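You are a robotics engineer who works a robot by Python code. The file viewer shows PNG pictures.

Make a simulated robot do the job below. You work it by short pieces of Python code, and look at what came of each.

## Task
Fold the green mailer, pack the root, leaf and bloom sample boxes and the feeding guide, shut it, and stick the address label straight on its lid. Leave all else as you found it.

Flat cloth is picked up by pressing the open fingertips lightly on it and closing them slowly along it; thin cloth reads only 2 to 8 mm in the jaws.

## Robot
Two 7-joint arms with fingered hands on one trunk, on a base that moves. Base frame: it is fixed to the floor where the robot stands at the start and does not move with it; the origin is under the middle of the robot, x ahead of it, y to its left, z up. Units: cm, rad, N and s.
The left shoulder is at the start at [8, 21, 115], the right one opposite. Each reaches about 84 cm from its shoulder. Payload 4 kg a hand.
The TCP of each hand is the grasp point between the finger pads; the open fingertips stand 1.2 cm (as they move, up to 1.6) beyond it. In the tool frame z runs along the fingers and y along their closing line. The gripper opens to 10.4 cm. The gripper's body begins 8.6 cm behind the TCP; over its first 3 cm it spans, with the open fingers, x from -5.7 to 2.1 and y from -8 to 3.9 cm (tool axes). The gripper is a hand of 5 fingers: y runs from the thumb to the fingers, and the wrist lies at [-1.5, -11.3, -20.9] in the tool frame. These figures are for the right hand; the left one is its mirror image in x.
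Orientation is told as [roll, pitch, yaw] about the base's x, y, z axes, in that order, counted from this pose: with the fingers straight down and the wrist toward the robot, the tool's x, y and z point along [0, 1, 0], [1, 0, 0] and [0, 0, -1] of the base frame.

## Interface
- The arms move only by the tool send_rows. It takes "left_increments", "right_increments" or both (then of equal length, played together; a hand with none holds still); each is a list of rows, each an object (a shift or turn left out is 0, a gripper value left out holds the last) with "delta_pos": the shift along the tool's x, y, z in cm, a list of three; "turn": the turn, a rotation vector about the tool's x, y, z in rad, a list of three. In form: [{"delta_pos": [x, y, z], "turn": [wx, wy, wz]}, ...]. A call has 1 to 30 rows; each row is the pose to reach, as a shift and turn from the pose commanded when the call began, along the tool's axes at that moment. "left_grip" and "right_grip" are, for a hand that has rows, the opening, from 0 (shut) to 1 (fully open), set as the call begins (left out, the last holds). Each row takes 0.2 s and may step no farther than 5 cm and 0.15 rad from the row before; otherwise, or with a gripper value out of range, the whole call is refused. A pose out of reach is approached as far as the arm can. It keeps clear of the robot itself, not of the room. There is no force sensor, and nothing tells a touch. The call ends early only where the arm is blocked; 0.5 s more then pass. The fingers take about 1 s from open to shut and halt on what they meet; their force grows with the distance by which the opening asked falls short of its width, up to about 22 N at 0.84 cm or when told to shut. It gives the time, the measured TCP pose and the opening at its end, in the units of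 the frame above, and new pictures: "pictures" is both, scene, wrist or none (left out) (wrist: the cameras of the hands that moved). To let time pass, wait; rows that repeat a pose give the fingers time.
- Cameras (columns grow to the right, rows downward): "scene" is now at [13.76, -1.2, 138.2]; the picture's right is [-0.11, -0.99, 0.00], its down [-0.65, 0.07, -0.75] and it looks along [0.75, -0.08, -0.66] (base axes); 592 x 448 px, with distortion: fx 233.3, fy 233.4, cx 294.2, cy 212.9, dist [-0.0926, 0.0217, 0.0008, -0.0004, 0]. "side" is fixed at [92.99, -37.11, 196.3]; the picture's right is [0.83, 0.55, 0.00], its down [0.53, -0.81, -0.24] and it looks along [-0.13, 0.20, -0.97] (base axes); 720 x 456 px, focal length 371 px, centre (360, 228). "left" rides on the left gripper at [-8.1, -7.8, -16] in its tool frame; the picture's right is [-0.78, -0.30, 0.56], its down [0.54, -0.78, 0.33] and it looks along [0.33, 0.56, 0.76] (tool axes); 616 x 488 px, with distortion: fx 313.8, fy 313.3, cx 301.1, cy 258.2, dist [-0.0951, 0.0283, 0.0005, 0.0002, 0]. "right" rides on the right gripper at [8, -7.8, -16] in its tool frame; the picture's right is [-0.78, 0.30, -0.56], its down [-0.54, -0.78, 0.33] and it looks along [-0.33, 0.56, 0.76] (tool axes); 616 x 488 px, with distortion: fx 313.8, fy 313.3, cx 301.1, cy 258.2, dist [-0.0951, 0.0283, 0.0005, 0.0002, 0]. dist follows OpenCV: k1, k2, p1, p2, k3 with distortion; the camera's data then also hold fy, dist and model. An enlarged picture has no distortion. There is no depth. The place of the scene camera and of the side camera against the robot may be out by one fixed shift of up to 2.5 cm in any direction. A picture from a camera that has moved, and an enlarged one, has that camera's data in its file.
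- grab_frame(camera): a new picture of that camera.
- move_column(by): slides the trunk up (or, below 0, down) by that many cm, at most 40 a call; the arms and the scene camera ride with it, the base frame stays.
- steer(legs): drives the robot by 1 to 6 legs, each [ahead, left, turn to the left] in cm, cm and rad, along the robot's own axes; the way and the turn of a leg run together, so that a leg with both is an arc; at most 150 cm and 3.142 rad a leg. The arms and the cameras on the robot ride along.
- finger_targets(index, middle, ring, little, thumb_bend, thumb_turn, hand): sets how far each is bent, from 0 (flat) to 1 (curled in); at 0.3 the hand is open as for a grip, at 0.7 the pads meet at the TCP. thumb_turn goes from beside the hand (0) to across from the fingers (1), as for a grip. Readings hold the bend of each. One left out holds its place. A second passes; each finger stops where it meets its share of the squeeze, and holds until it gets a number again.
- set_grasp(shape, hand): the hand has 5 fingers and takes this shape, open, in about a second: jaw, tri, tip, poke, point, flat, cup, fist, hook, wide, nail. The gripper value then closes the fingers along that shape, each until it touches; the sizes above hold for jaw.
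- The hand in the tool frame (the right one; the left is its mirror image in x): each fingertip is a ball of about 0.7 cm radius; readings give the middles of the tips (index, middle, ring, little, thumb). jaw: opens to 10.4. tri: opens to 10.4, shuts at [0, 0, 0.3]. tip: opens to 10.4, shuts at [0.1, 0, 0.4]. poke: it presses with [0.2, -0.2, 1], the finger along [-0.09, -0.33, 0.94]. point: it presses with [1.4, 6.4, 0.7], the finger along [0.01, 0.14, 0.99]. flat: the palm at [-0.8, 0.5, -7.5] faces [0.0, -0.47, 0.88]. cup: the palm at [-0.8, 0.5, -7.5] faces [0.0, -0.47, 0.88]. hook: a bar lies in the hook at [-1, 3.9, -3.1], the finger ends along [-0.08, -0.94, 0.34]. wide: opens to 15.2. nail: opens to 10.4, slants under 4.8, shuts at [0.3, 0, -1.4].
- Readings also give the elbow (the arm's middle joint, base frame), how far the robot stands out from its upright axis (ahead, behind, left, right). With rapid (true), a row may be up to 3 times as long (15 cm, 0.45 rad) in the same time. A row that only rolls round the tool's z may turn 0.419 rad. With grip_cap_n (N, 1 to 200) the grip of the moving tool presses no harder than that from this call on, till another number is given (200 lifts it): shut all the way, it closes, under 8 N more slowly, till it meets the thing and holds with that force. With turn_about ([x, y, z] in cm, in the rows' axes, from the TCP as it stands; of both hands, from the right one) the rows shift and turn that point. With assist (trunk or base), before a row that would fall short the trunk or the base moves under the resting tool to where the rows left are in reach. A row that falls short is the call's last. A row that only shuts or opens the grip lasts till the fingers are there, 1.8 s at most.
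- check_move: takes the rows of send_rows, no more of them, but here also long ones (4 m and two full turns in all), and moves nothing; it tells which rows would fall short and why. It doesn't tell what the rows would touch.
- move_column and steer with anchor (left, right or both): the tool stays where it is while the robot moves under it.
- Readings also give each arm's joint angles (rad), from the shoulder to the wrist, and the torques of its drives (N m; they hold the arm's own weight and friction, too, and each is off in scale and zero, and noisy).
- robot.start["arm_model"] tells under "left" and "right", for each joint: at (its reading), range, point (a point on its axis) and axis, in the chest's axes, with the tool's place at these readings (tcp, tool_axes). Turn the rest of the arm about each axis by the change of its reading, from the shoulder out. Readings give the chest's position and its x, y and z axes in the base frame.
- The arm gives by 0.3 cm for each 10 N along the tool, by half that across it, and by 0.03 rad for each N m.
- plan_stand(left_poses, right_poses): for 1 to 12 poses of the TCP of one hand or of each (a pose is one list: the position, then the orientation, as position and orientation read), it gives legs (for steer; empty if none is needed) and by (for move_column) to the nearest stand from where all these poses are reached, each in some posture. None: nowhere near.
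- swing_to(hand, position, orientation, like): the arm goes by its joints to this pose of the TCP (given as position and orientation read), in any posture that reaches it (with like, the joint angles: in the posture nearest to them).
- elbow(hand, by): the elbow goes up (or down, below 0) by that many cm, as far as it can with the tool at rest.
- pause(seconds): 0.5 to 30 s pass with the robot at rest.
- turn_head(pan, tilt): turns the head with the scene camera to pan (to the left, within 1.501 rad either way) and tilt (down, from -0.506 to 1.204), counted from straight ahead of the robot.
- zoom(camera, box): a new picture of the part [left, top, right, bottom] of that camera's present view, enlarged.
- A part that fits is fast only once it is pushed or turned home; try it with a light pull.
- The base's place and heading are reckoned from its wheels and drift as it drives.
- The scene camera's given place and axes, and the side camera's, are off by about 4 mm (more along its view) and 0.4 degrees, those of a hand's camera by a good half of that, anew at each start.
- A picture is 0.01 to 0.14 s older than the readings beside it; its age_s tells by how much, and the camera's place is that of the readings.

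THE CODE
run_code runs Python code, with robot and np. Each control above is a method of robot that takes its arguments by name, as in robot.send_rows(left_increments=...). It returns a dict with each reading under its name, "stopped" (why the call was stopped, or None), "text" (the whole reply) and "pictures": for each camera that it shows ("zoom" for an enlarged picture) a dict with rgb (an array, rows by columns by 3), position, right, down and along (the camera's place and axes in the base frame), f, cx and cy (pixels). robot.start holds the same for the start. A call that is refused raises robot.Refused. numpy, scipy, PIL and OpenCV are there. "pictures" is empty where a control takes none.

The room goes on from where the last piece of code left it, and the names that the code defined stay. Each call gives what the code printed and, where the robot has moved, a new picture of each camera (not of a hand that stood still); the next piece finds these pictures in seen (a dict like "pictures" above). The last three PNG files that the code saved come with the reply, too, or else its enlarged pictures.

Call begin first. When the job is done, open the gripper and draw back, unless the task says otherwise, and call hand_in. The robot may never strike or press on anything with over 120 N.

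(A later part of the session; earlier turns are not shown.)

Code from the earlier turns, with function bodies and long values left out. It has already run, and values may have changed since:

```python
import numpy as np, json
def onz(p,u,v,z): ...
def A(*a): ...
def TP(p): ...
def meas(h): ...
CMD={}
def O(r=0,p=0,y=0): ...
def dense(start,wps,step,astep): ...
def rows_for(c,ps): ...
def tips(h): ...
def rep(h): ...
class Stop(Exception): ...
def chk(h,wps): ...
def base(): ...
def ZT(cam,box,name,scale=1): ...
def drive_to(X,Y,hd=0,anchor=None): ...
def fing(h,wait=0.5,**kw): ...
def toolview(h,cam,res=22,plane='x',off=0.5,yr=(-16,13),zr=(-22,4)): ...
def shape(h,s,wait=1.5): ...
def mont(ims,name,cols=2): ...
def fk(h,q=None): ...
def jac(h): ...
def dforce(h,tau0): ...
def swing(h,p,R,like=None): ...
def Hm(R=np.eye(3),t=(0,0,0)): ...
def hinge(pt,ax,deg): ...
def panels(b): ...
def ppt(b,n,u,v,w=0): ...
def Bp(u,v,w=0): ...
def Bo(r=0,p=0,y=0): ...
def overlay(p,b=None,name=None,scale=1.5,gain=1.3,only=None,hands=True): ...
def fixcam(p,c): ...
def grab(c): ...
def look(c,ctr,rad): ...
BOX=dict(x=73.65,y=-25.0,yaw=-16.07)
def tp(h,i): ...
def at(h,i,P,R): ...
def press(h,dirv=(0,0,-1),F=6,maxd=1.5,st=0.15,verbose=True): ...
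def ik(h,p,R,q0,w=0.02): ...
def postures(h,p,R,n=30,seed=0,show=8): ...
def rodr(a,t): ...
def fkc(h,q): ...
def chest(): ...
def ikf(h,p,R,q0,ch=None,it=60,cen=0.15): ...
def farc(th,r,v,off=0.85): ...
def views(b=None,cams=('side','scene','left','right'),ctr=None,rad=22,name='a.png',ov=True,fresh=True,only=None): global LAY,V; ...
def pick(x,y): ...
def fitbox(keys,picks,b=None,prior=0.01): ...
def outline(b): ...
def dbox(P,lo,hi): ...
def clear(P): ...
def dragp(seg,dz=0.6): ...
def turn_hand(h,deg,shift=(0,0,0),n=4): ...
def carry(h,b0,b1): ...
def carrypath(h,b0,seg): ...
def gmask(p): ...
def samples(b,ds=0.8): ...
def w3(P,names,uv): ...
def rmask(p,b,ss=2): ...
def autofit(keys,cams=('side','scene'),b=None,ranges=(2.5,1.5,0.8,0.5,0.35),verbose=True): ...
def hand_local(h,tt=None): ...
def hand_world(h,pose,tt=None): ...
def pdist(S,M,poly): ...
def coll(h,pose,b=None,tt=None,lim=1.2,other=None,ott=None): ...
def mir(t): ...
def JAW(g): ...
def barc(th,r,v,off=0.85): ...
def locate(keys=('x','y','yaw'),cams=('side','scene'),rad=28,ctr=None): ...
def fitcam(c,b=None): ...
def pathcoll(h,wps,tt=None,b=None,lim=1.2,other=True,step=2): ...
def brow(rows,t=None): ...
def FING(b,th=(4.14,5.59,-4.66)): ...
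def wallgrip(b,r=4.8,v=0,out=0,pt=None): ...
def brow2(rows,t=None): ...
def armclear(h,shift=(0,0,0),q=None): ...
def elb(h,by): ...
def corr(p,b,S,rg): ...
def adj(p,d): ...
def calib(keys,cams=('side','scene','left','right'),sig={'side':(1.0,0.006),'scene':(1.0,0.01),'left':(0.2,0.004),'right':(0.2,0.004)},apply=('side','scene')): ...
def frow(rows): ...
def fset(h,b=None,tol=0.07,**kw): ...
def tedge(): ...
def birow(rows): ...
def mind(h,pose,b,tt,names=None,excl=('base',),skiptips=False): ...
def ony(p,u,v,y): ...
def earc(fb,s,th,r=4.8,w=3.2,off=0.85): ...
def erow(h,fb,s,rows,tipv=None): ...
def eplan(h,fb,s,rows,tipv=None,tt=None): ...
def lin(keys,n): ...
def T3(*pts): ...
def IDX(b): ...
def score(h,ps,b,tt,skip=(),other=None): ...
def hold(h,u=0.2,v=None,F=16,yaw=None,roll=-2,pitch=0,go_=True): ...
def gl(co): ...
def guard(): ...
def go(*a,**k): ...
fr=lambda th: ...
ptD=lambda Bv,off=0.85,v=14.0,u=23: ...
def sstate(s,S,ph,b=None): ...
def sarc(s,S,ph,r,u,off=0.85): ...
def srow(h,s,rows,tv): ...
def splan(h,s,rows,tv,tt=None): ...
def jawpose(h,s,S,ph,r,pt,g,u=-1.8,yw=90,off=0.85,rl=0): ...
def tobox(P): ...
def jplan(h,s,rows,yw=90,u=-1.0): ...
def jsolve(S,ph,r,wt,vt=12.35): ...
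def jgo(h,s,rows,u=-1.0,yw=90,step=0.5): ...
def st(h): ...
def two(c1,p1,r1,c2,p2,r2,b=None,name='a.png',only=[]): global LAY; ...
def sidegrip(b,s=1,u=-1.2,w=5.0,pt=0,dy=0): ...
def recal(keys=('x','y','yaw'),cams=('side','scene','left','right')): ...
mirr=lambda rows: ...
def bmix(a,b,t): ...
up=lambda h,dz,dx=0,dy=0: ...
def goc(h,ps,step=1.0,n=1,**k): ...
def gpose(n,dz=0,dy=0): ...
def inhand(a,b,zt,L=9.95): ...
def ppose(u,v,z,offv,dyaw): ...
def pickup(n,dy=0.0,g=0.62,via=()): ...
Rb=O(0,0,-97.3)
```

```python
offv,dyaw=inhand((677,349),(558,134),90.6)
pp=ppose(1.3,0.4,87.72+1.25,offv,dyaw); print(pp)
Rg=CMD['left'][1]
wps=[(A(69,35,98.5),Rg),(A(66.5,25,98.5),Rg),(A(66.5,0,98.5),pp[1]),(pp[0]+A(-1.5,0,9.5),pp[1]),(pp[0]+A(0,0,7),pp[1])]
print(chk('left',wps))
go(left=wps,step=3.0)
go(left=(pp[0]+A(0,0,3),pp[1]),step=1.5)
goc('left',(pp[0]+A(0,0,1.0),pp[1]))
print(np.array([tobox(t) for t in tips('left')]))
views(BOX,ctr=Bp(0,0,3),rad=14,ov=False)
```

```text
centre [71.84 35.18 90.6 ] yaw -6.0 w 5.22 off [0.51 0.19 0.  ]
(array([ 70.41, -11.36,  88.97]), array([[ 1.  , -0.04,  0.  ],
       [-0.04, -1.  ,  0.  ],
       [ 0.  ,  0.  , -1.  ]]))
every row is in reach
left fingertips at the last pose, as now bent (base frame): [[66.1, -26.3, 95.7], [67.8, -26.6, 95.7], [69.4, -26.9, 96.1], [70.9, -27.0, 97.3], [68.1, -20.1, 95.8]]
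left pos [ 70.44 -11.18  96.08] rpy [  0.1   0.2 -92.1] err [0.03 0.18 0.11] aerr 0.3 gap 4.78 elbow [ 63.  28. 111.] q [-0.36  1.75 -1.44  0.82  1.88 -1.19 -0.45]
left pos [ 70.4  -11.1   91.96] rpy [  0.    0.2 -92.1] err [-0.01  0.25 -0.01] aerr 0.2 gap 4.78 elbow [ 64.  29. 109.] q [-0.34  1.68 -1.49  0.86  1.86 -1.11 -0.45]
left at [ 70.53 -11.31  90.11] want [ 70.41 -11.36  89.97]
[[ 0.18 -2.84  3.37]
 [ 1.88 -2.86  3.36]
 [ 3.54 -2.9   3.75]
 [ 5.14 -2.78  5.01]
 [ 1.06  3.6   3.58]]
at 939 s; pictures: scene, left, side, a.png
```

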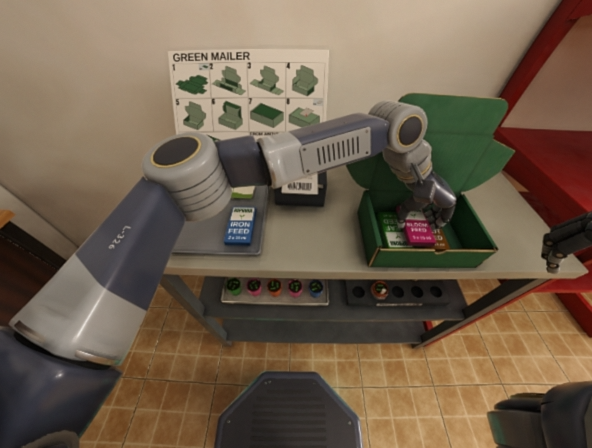

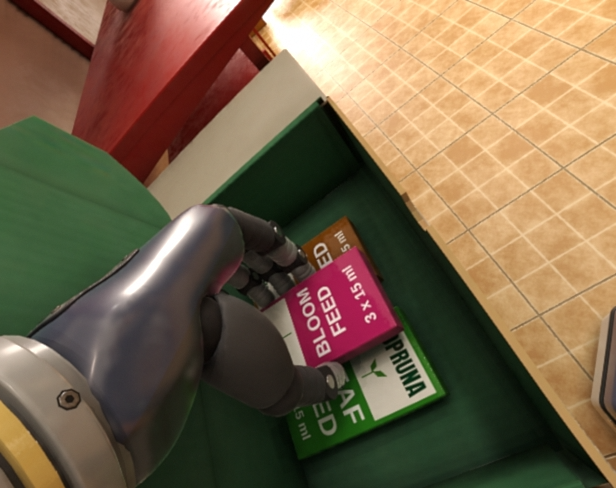

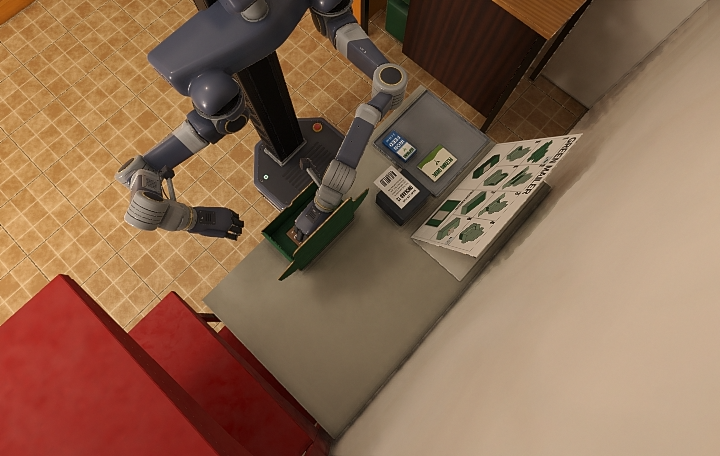

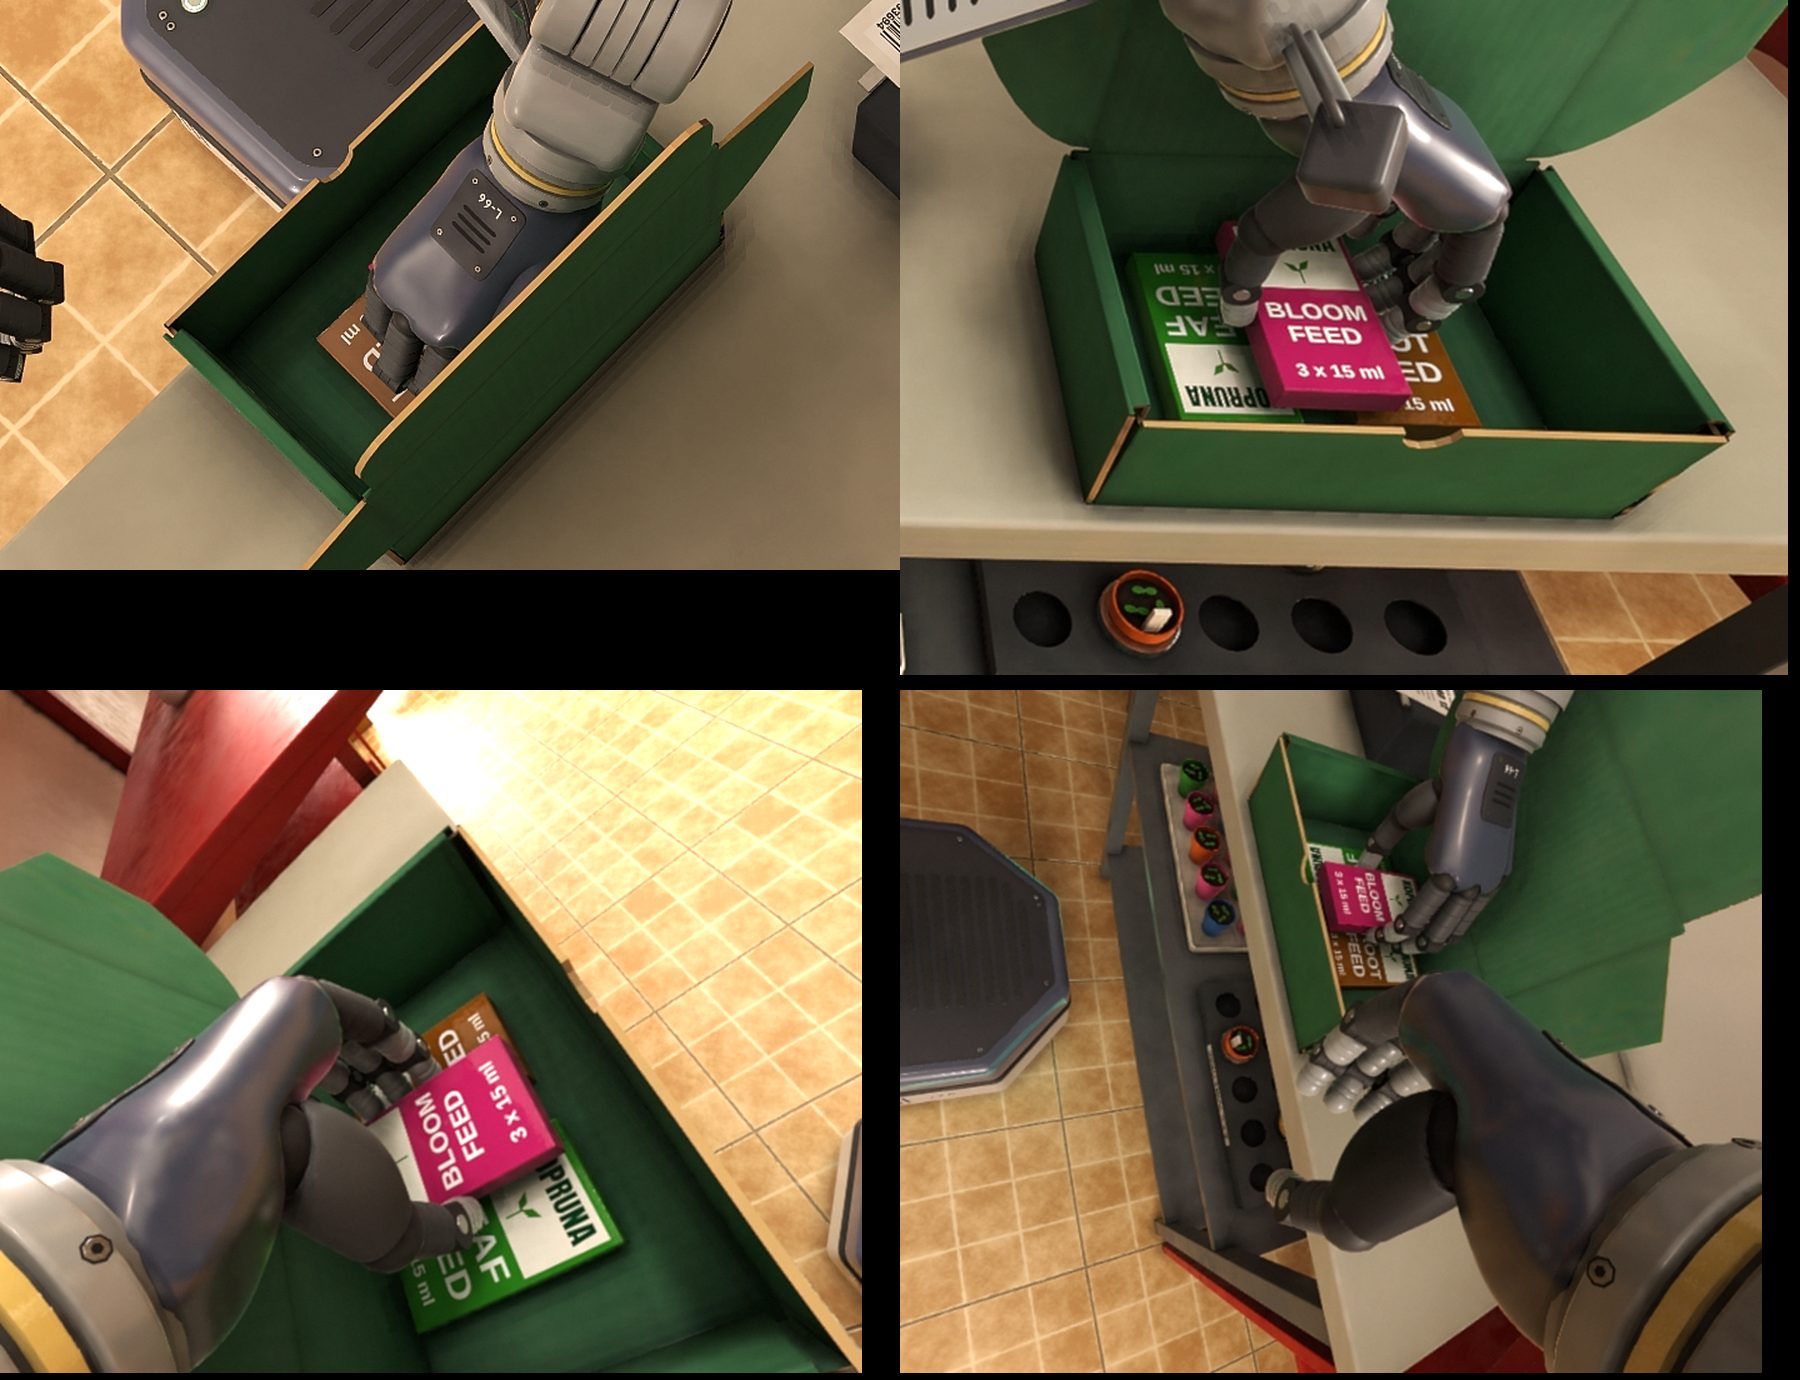

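```python
go(left=up('left',-0.95),step=0.5)
go(left=CMD['left'],lg=0.62); robot.pause(seconds=0.5)
print(np.array([tobox(t) for t in tips('left')]))
go(left=[up('left',2.5),up('left',6,dx=-0.4),up('left',10,dx=-2)],step=1.5)
views(BOX,ctr=Bp(0,0,3),rad=14,ov=False)
```

```text
left pos [ 70.55 -11.42  89.06] rpy [  0.    0.2 -92.1] err [0.1  0.01 0.2 ] aerr 0.2 gap 4.82 elbow [ 63.  29. 108.] q [-0.34  1.62 -1.51  0.87  1.84 -1.06 -0.46]
left pos [ 70.52 -11.42  89.11] rpy [  0.1   0.2 -92.1] err [0.08 0.02 0.25] aerr 0.3 gap 6.56 elbow [ 63.  29. 108.] q [-0.34  1.62 -1.51  0.87  1.84 -1.06 -0.46]
[[ 0.23 -3.81  2.42]
 [ 2.04 -3.83  2.39]
 [ 3.49 -3.98  2.64]
 [ 5.26 -4.11  4.04]
 [ 1.    4.23  2.53]]
left pos [ 68.54 -11.36  98.95] rpy [  0.1   0.2 -92.1] err [0.1  0.07 0.09] aerr 0.3 gap 6.54 elbow [ 63.  28. 113.] q [-0.36  1.79 -1.43  0.85  1.88 -1.22 -0.38]
at 944 s; pictures: scene, left, side, a.png
```

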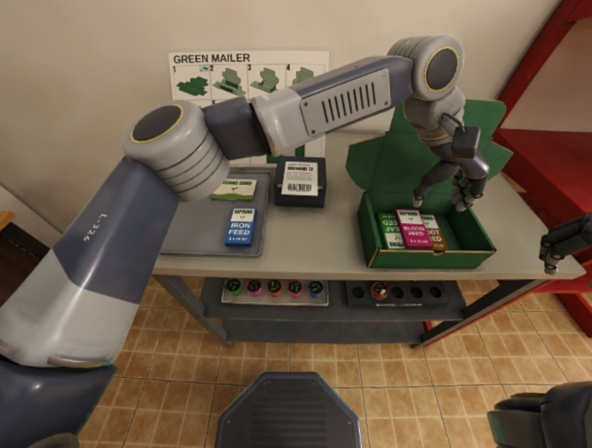

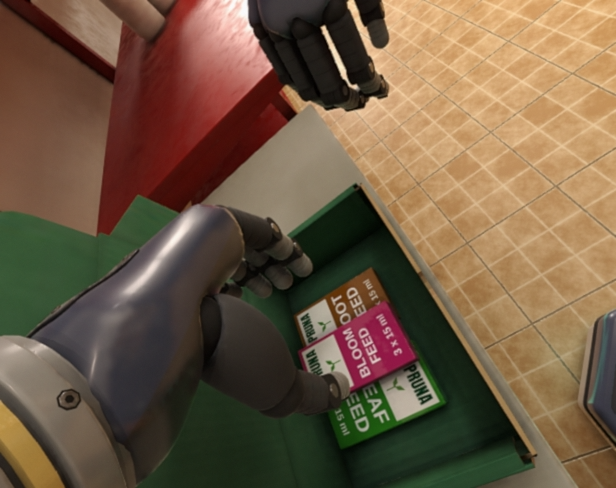

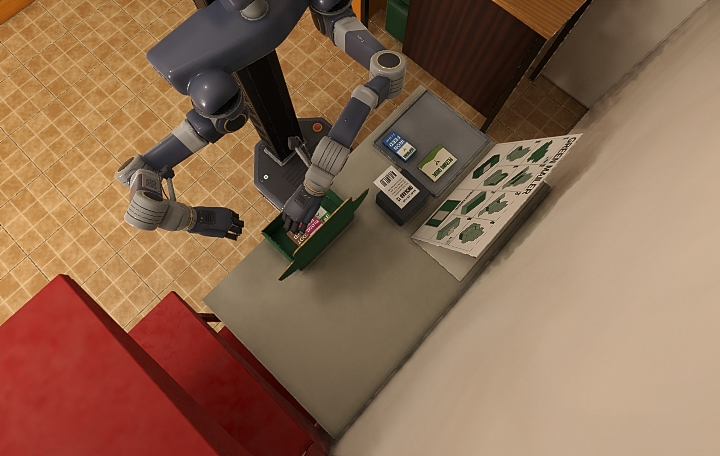

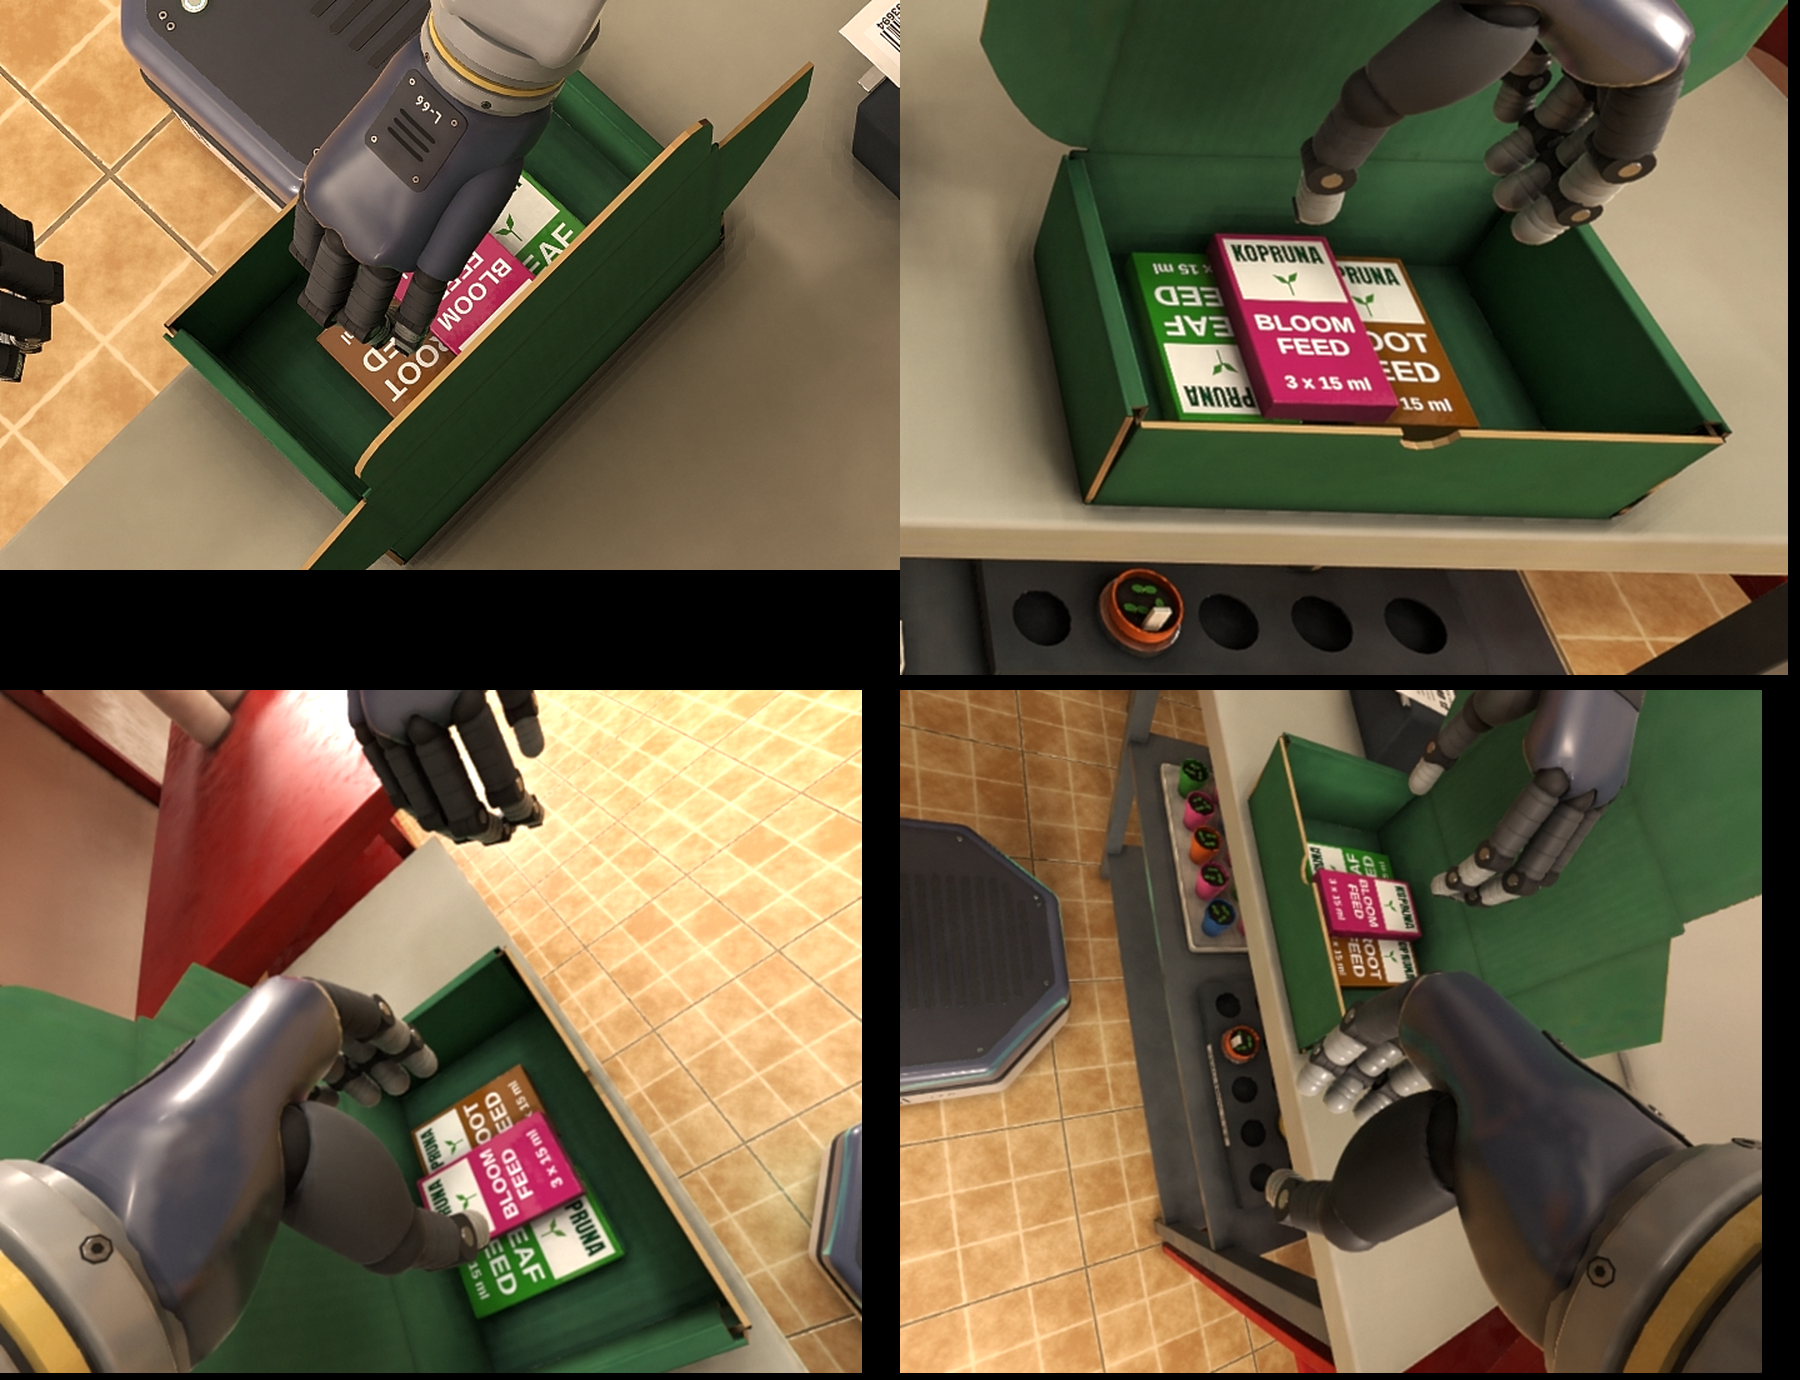

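```python
Rg=CMD['left'][1]; Ru=O(0,0,-1.7)
wps=[(A(66.5,0,99.5),Rg),(A(66.5,25,100),O(0,0,-70)),(A(72,32,100),O(0,0,-30)),(A(80,31,97),Ru),(A(84.2,30.6,93),Ru)]
print(chk('left',wps))
go(left=wps,step=3.0,lg=0.85)
print(tips('left'))
two('left',A(84.4,30.6,87),8,'scene',A(84.4,30.6,87),10)
```

```text
every row is in reach
left fingertips at the last pose, as now bent (base frame): [[92.0, 14.1, 92.7], [92.3, 15.9, 92.7], [92.7, 17.3, 93.0], [93.3, 18.9, 94.4], [84.3, 16.3, 92.8]]
left pos [84.2  30.77 92.97] rpy [ 0.3 -0.2 -1.9] err [-0.    0.17 -0.03] aerr 0.4 gap 8.94 elbow [ 56.  57. 109.] q [ 0.69  1.68 -1.4   1.59  1.18 -1.32  0.9 ]
[[89.26 29.97 92.62]
 [89.37 31.72 92.6 ]
 [89.46 33.41 92.86]
 [89.11 34.82 94.54]
 [78.97 30.94 92.67]]
at 949 s; pictures: scene, left, side, a.png
```

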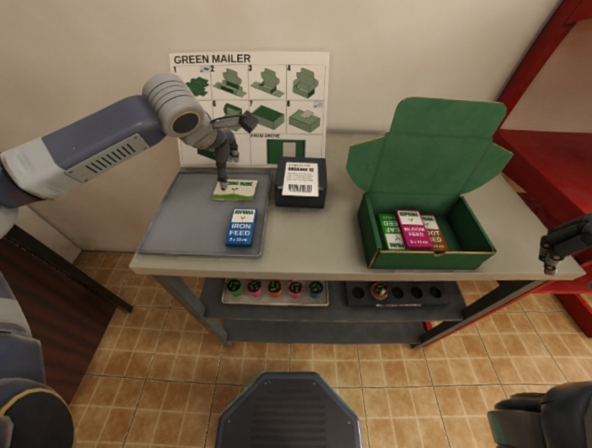

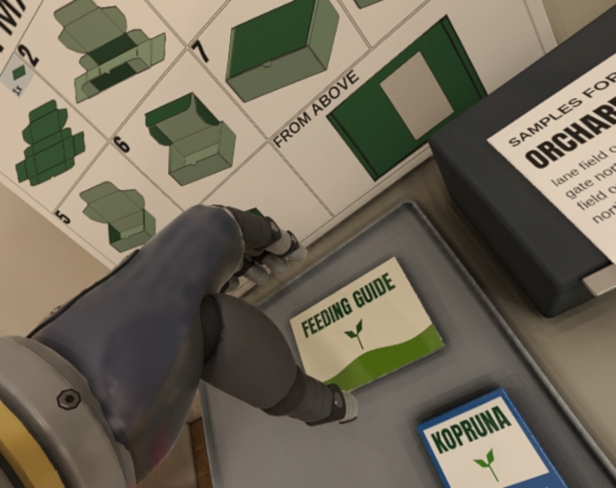

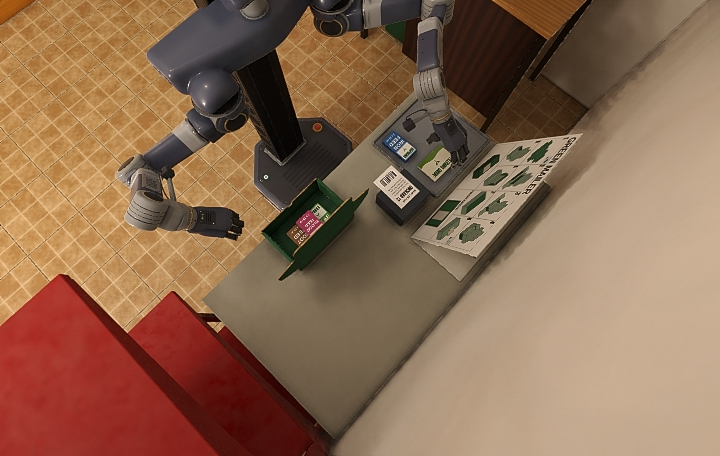

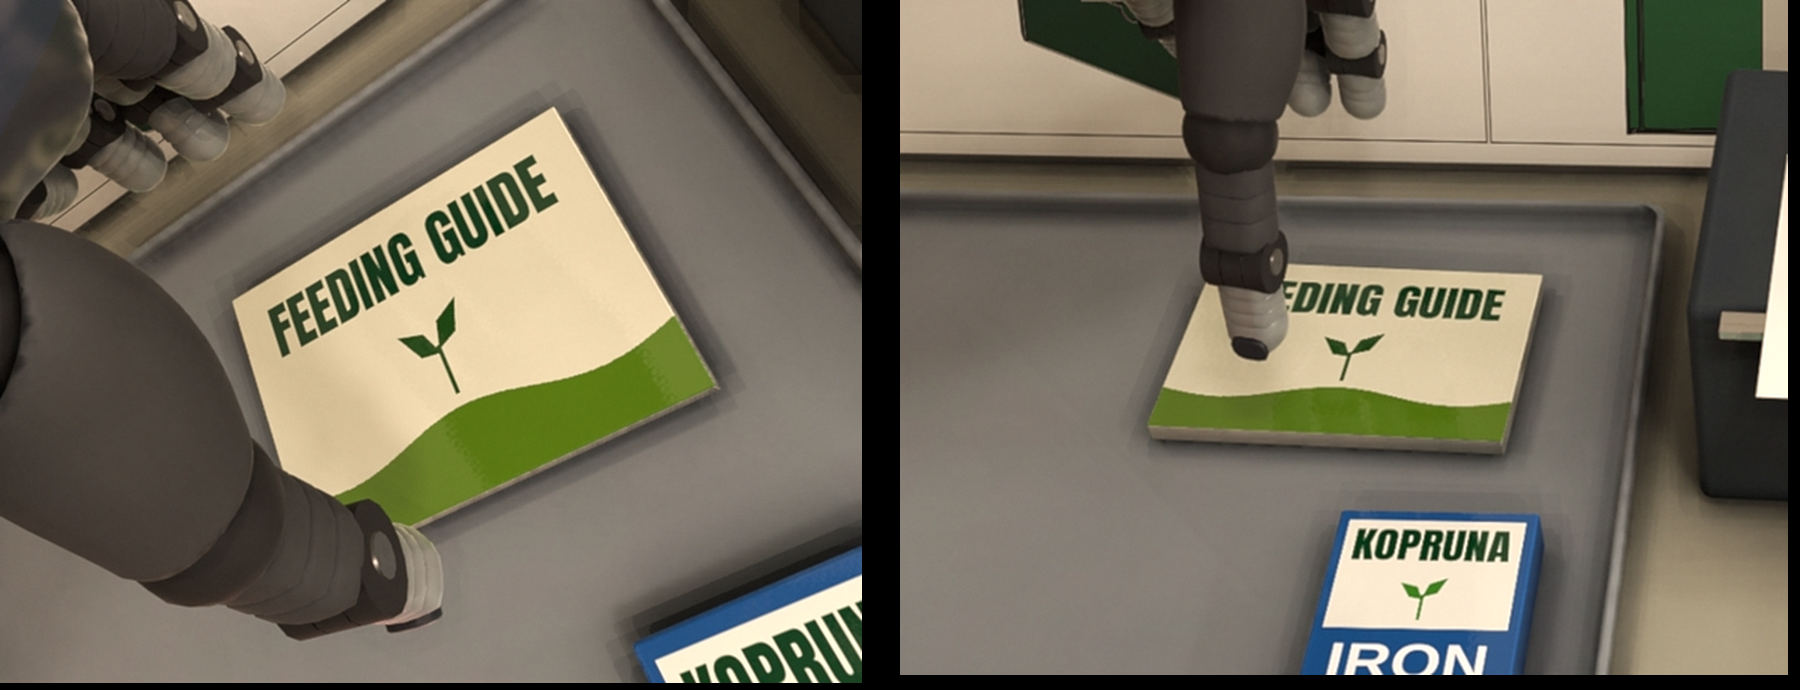

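```python
print(T3((554,107),(1542,275)),T3((714,386),(1504,441)))
for px in [(554,107),(714,386),(232,301),(430,520)]: print(onz(*pick(*px),87.05))
print('rim',onz(*pick(400,65),87.2),onz(*pick(1400,197),87.2))
for g in (0.85,0.75,0.7,0.65): print(g,JAW(g)[[0,1,2,4]].round(2).tolist())
```

```text
(array([87.2 , 25.03, 87.64]), np.float64(0.09)) (array([80.18, 25.37, 87.36]), np.float64(0.05))
[87.53 25.   87.05]
[80.24 25.35 87.05]
[87.97 35.36 87.05]
[80.48 32.33 87.05]
rim [91.11 27.84 87.2 ] [91.48 30.38 87.2 ]
0.85 [[0.6, 5.12, 0.37], [-1.1, 5.12, 0.4], [-2.75, 5.22, 0.0], [0.0, -5.12, 0.27]]
0.75 [[0.6, 4.6, 0.37], [-1.1, 4.6, 0.4], [-2.75, 4.7, 0.0], [0.0, -4.6, 0.27]]
0.7 [[0.6, 4.34, 0.37], [-1.1, 4.34, 0.4], [-2.75, 4.44, 0.0], [0.0, -4.34, 0.27]]
0.65 [[0.6, 4.08, 0.37], [-1.1, 4.08, 0.4], [-2.75, 4.18, 0.0], [0.0, -4.08, 0.27]]
at 949 s; pictures: none, as the robot has not moved
```

```python
for p in (-0.8,0.8):
    Ru=O(0,p,-2.3); print(p,(JAW(0.72)*[-1,1,1])@Ru.T[:,2])
Ru=O(0,-0.8,-2.3)
go(left=(A(84.05,30.1,90),Ru),lg=0.82,step=1.5)
goc('left',(A(84.05,30.1,88.0),Ru))
print(tips('left'))
two('left',A(84.4,30.6,87),7,'scene',A(84.4,30.6,87),8)
```

```text
-0.8 [-0.31 -0.34  0.06  1.76 -0.33]
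0.8 [-0.43 -0.46 -0.06  1.64 -0.21]
left pos [84.16 30.09 90.14] rpy [ 0.1 -0.5 -2.4] err [ 0.11 -0.01  0.14] aerr 0.3 gap 8.44 elbow [ 56.  58. 108.] q [ 0.69  1.63 -1.46  1.62  1.11 -1.27  0.95]
left at [84.02 30.09 88.13] want [84.05 30.1  88.  ]
[[88.98 29.2  87.75]
 [89.05 30.99 87.76]
 [89.24 32.56 88.12]
 [89.   34.08 89.61]
 [79.03 30.32 87.79]]
at 952 s; pictures: scene, left, side, a.png
```

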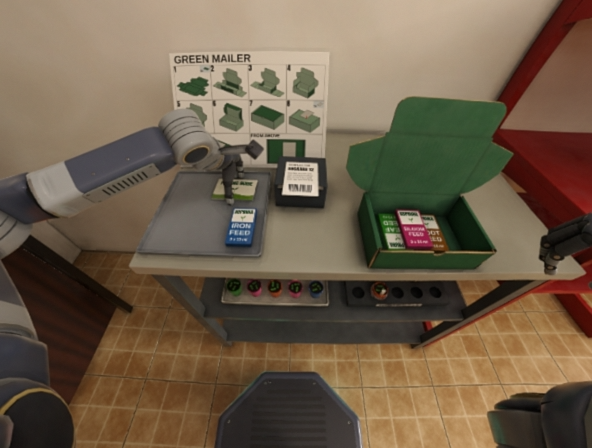

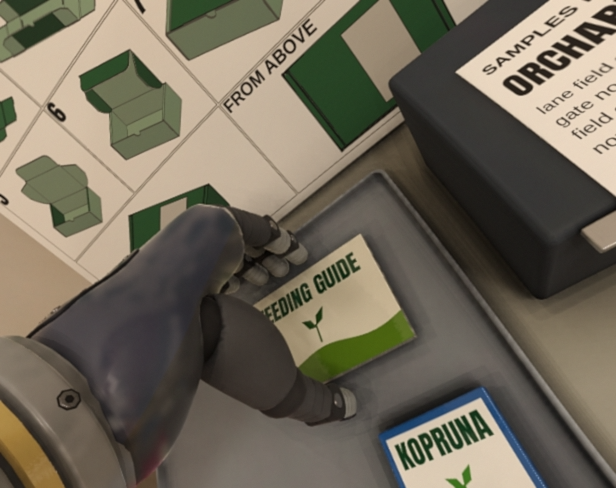

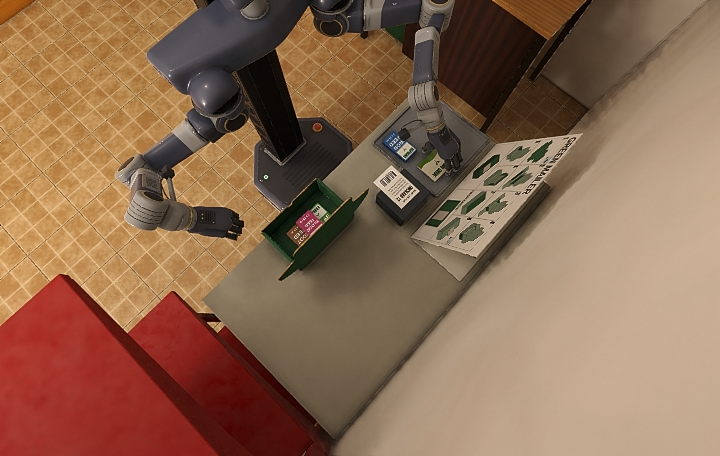

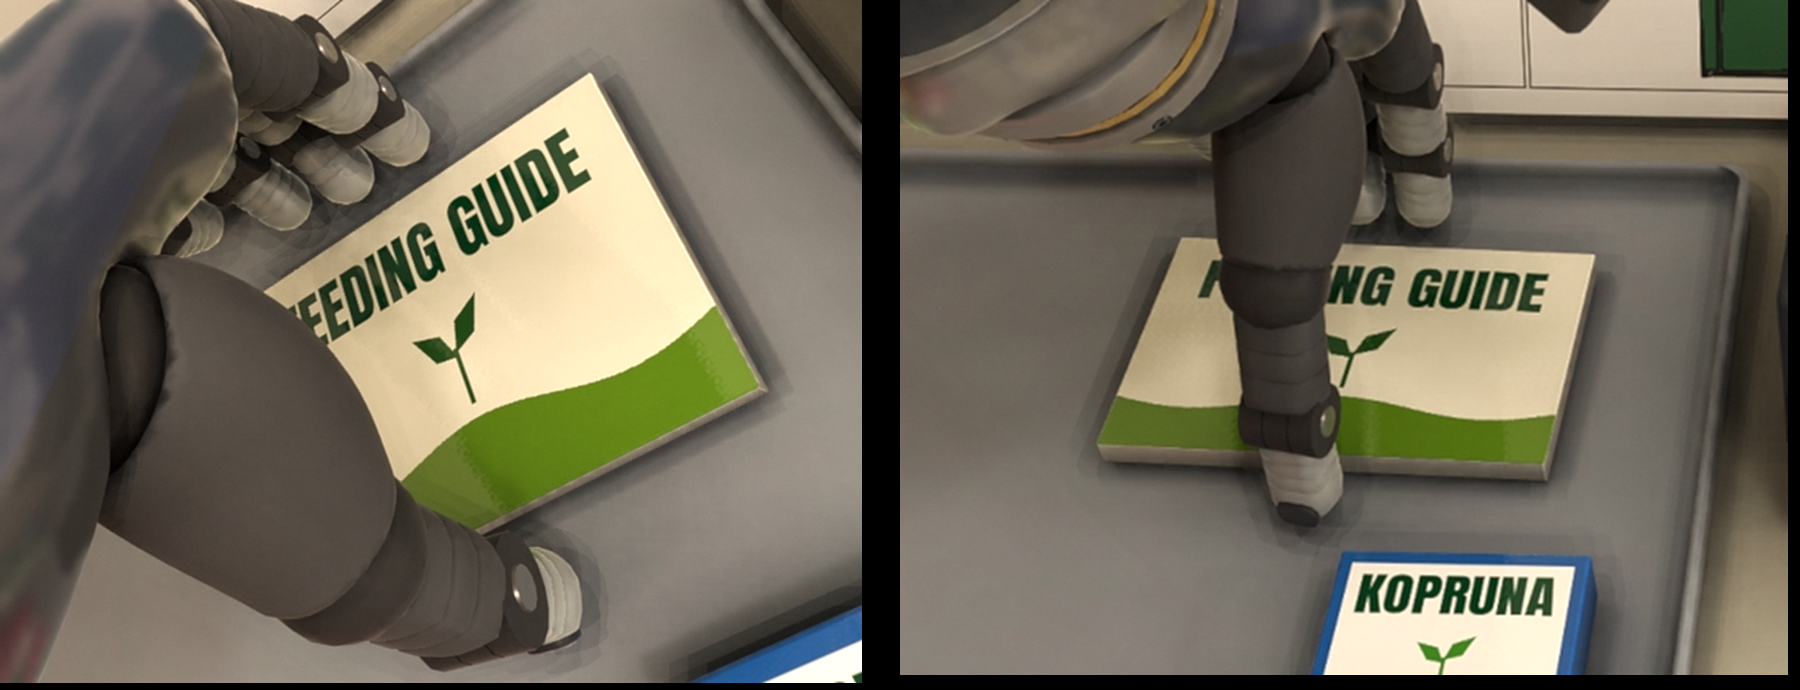

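```python
go(left=up('left',-0.4),step=0.5)
press('left',F=2.5,maxd=0.8,st=0.12)
print(tips('left'))
go(left=CMD['left'],lg=0.0,cap=7); robot.pause(seconds=1.0)
print(tips('left'))
go(left=up('left',1.8),step=0.4)
print(tips('left'))
two('left',A(84.4,30.6,88),7,'scene',A(84.4,30.6,88),8)
```

```text
left pos [84.08 30.06 87.69] rpy [ 0.2 -0.6 -2.4] err [0.06 0.04 0.2 ] aerr 0.3 gap 8.56 elbow [ 56.  57. 107.] q [ 0.69  1.58 -1.5   1.63  1.05 -1.24  0.97]
left press [(0.12, 1.9), (0.24, 3.1)] tips z [87.12 87.13 87.5  88.99 87.04]
[[89.08 29.24 87.12]
 [89.15 31.03 87.13]
 [89.33 32.61 87.5 ]
 [89.08 34.12 88.99]
 [78.99 30.28 87.04]]
left pos [84.01 30.13 87.61] rpy [ 0.1 -0.6 -2.3] err [-0.01  0.11  0.36] aerr 0.2 gap 7.21 elbow [ 56.  57. 106.] q [ 0.69  1.57 -1.5   1.63  1.05 -1.24  0.97]
[[88.29 29.38 87.23]
 [88.5  31.04 87.34]
 [88.58 32.66 87.68]
 [87.77 34.09 88.75]
 [79.37 30.32 87.23]]
left pos [83.93 29.99 89.02] rpy [ 0.2 -0.6 -2.3] err [-0.09 -0.03 -0.03] aerr 0.3 gap 3.96 elbow [ 56.  58. 107.] q [ 0.69  1.61 -1.48  1.63  1.08 -1.26  0.96]
[[86.38 29.3  88.65]
 [86.86 30.93 88.6 ]
 [86.5  32.56 89.02]
 [86.79 34.06 90.26]
 [81.47 30.15 88.71]]
at 959 s; pictures: scene, left, side, a.png
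```

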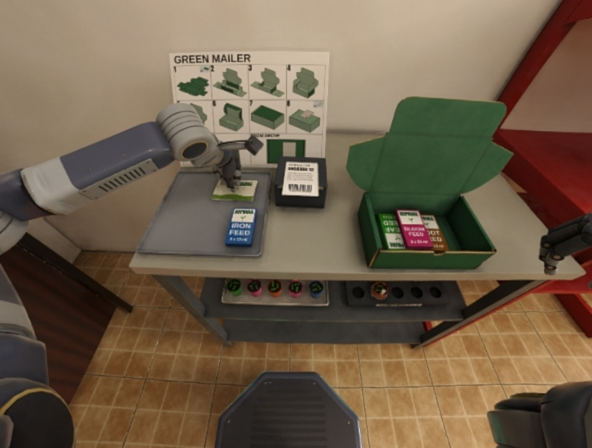

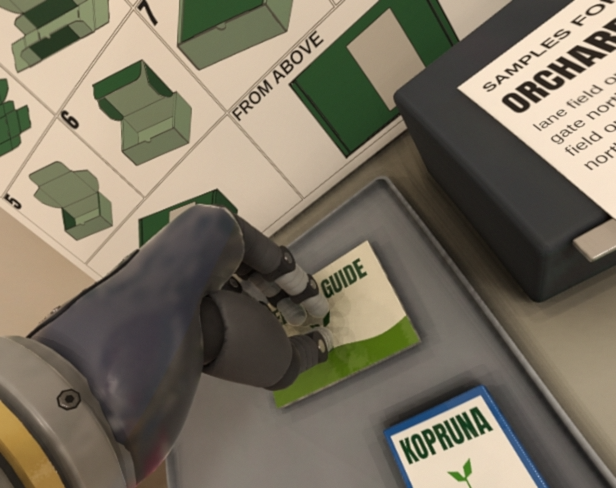

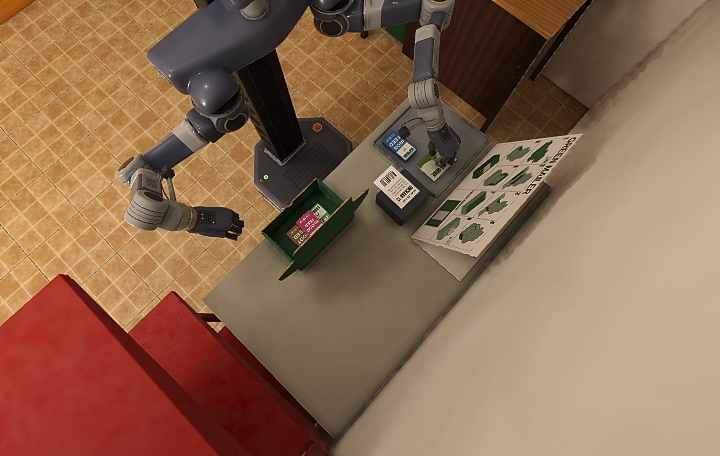

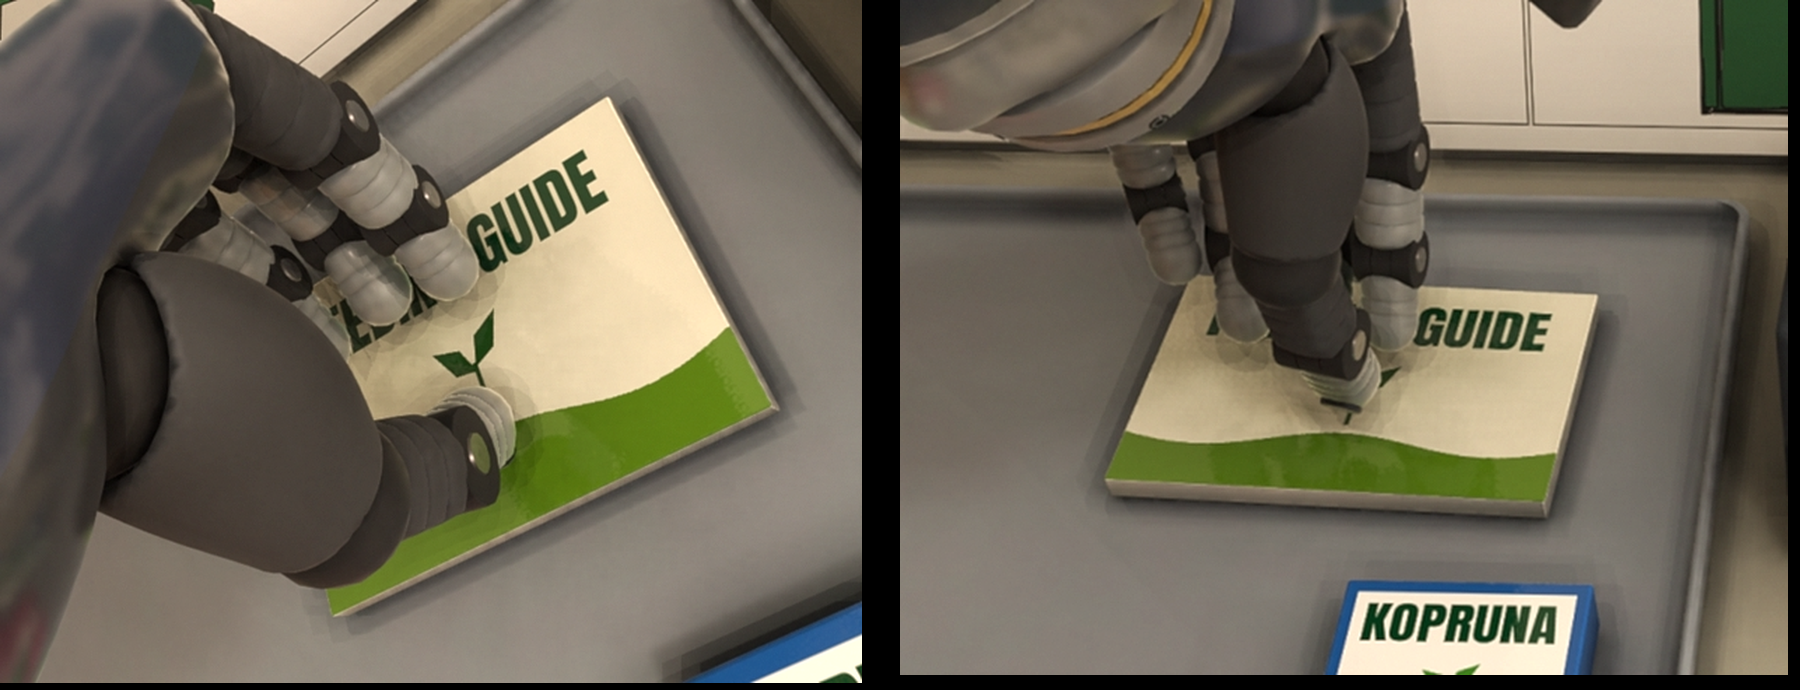

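```python
go(left=up('left',1.0),lg=0.82,cap=200); robot.pause(seconds=0.8)
two('left',A(80.2,25.4,86.8),2.0,'scene',A(80.2,27,86.8),4)
```

```text
left pos [83.88 29.92 90.12] rpy [ 0.1 -0.7 -2.3] err [-0.14 -0.1   0.07] aerr 0.1 gap 6.32 elbow [ 56.  57. 108.] q [ 0.69  1.62 -1.46  1.63  1.1  -1.28  0.95]
at 960 s; pictures: scene, left, side, a.png
```

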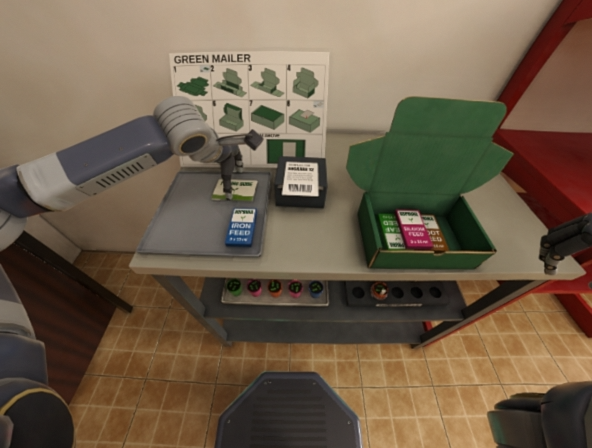

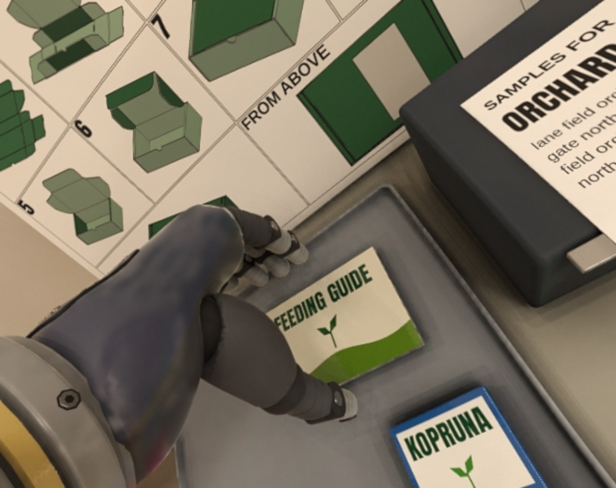

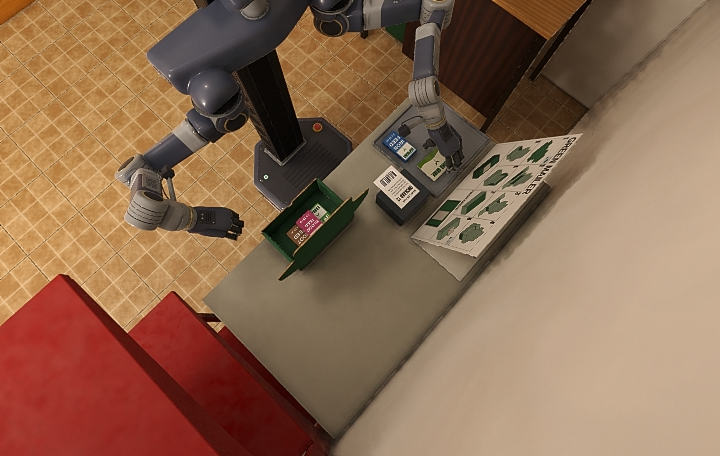

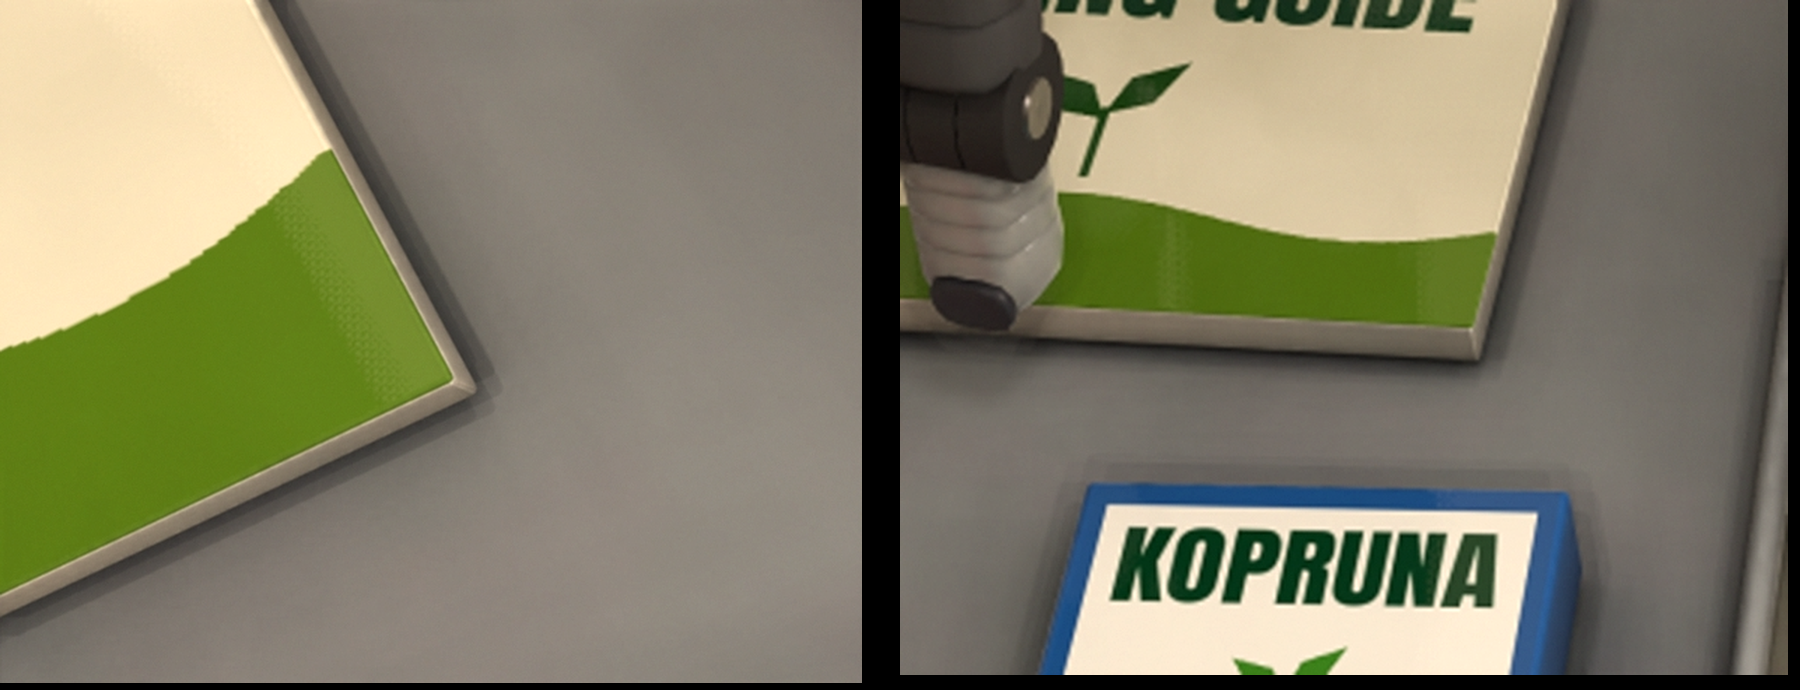

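```python
def height(ptop,pbot,zb=86.45):
    Pb=onz(*pick(*pbot),zb); best=None
    for z in np.arange(zb,zb+2,0.01):
        d=np.linalg.norm((onz(*pick(*ptop),z)-Pb)[:2])
        if best is None or d<best[0]: best=(d,z-zb)
    return Pb,best
print(height((1473,327),(1478,361)))
print(height((452,378),(474,390)))
two('left',A(84.2,30.4,87),7,'scene',A(84.4,30.6,87),8)
print(tips('left'))
```

```text
(array([80.27, 25.6 , 86.45]), (np.float64(0.016448337352206514), np.float64(0.5800000000002967)))
(array([79.89, 25.38, 86.45]), (np.float64(0.0067695126982605216), np.float64(0.5300000000002711)))
[[87.77 29.17 89.63]
 [88.13 30.8  89.74]
 [88.13 32.46 90.04]
 [88.08 34.09 91.43]
 [79.65 30.14 89.8 ]]
at 960 s; pictures: a.png
```

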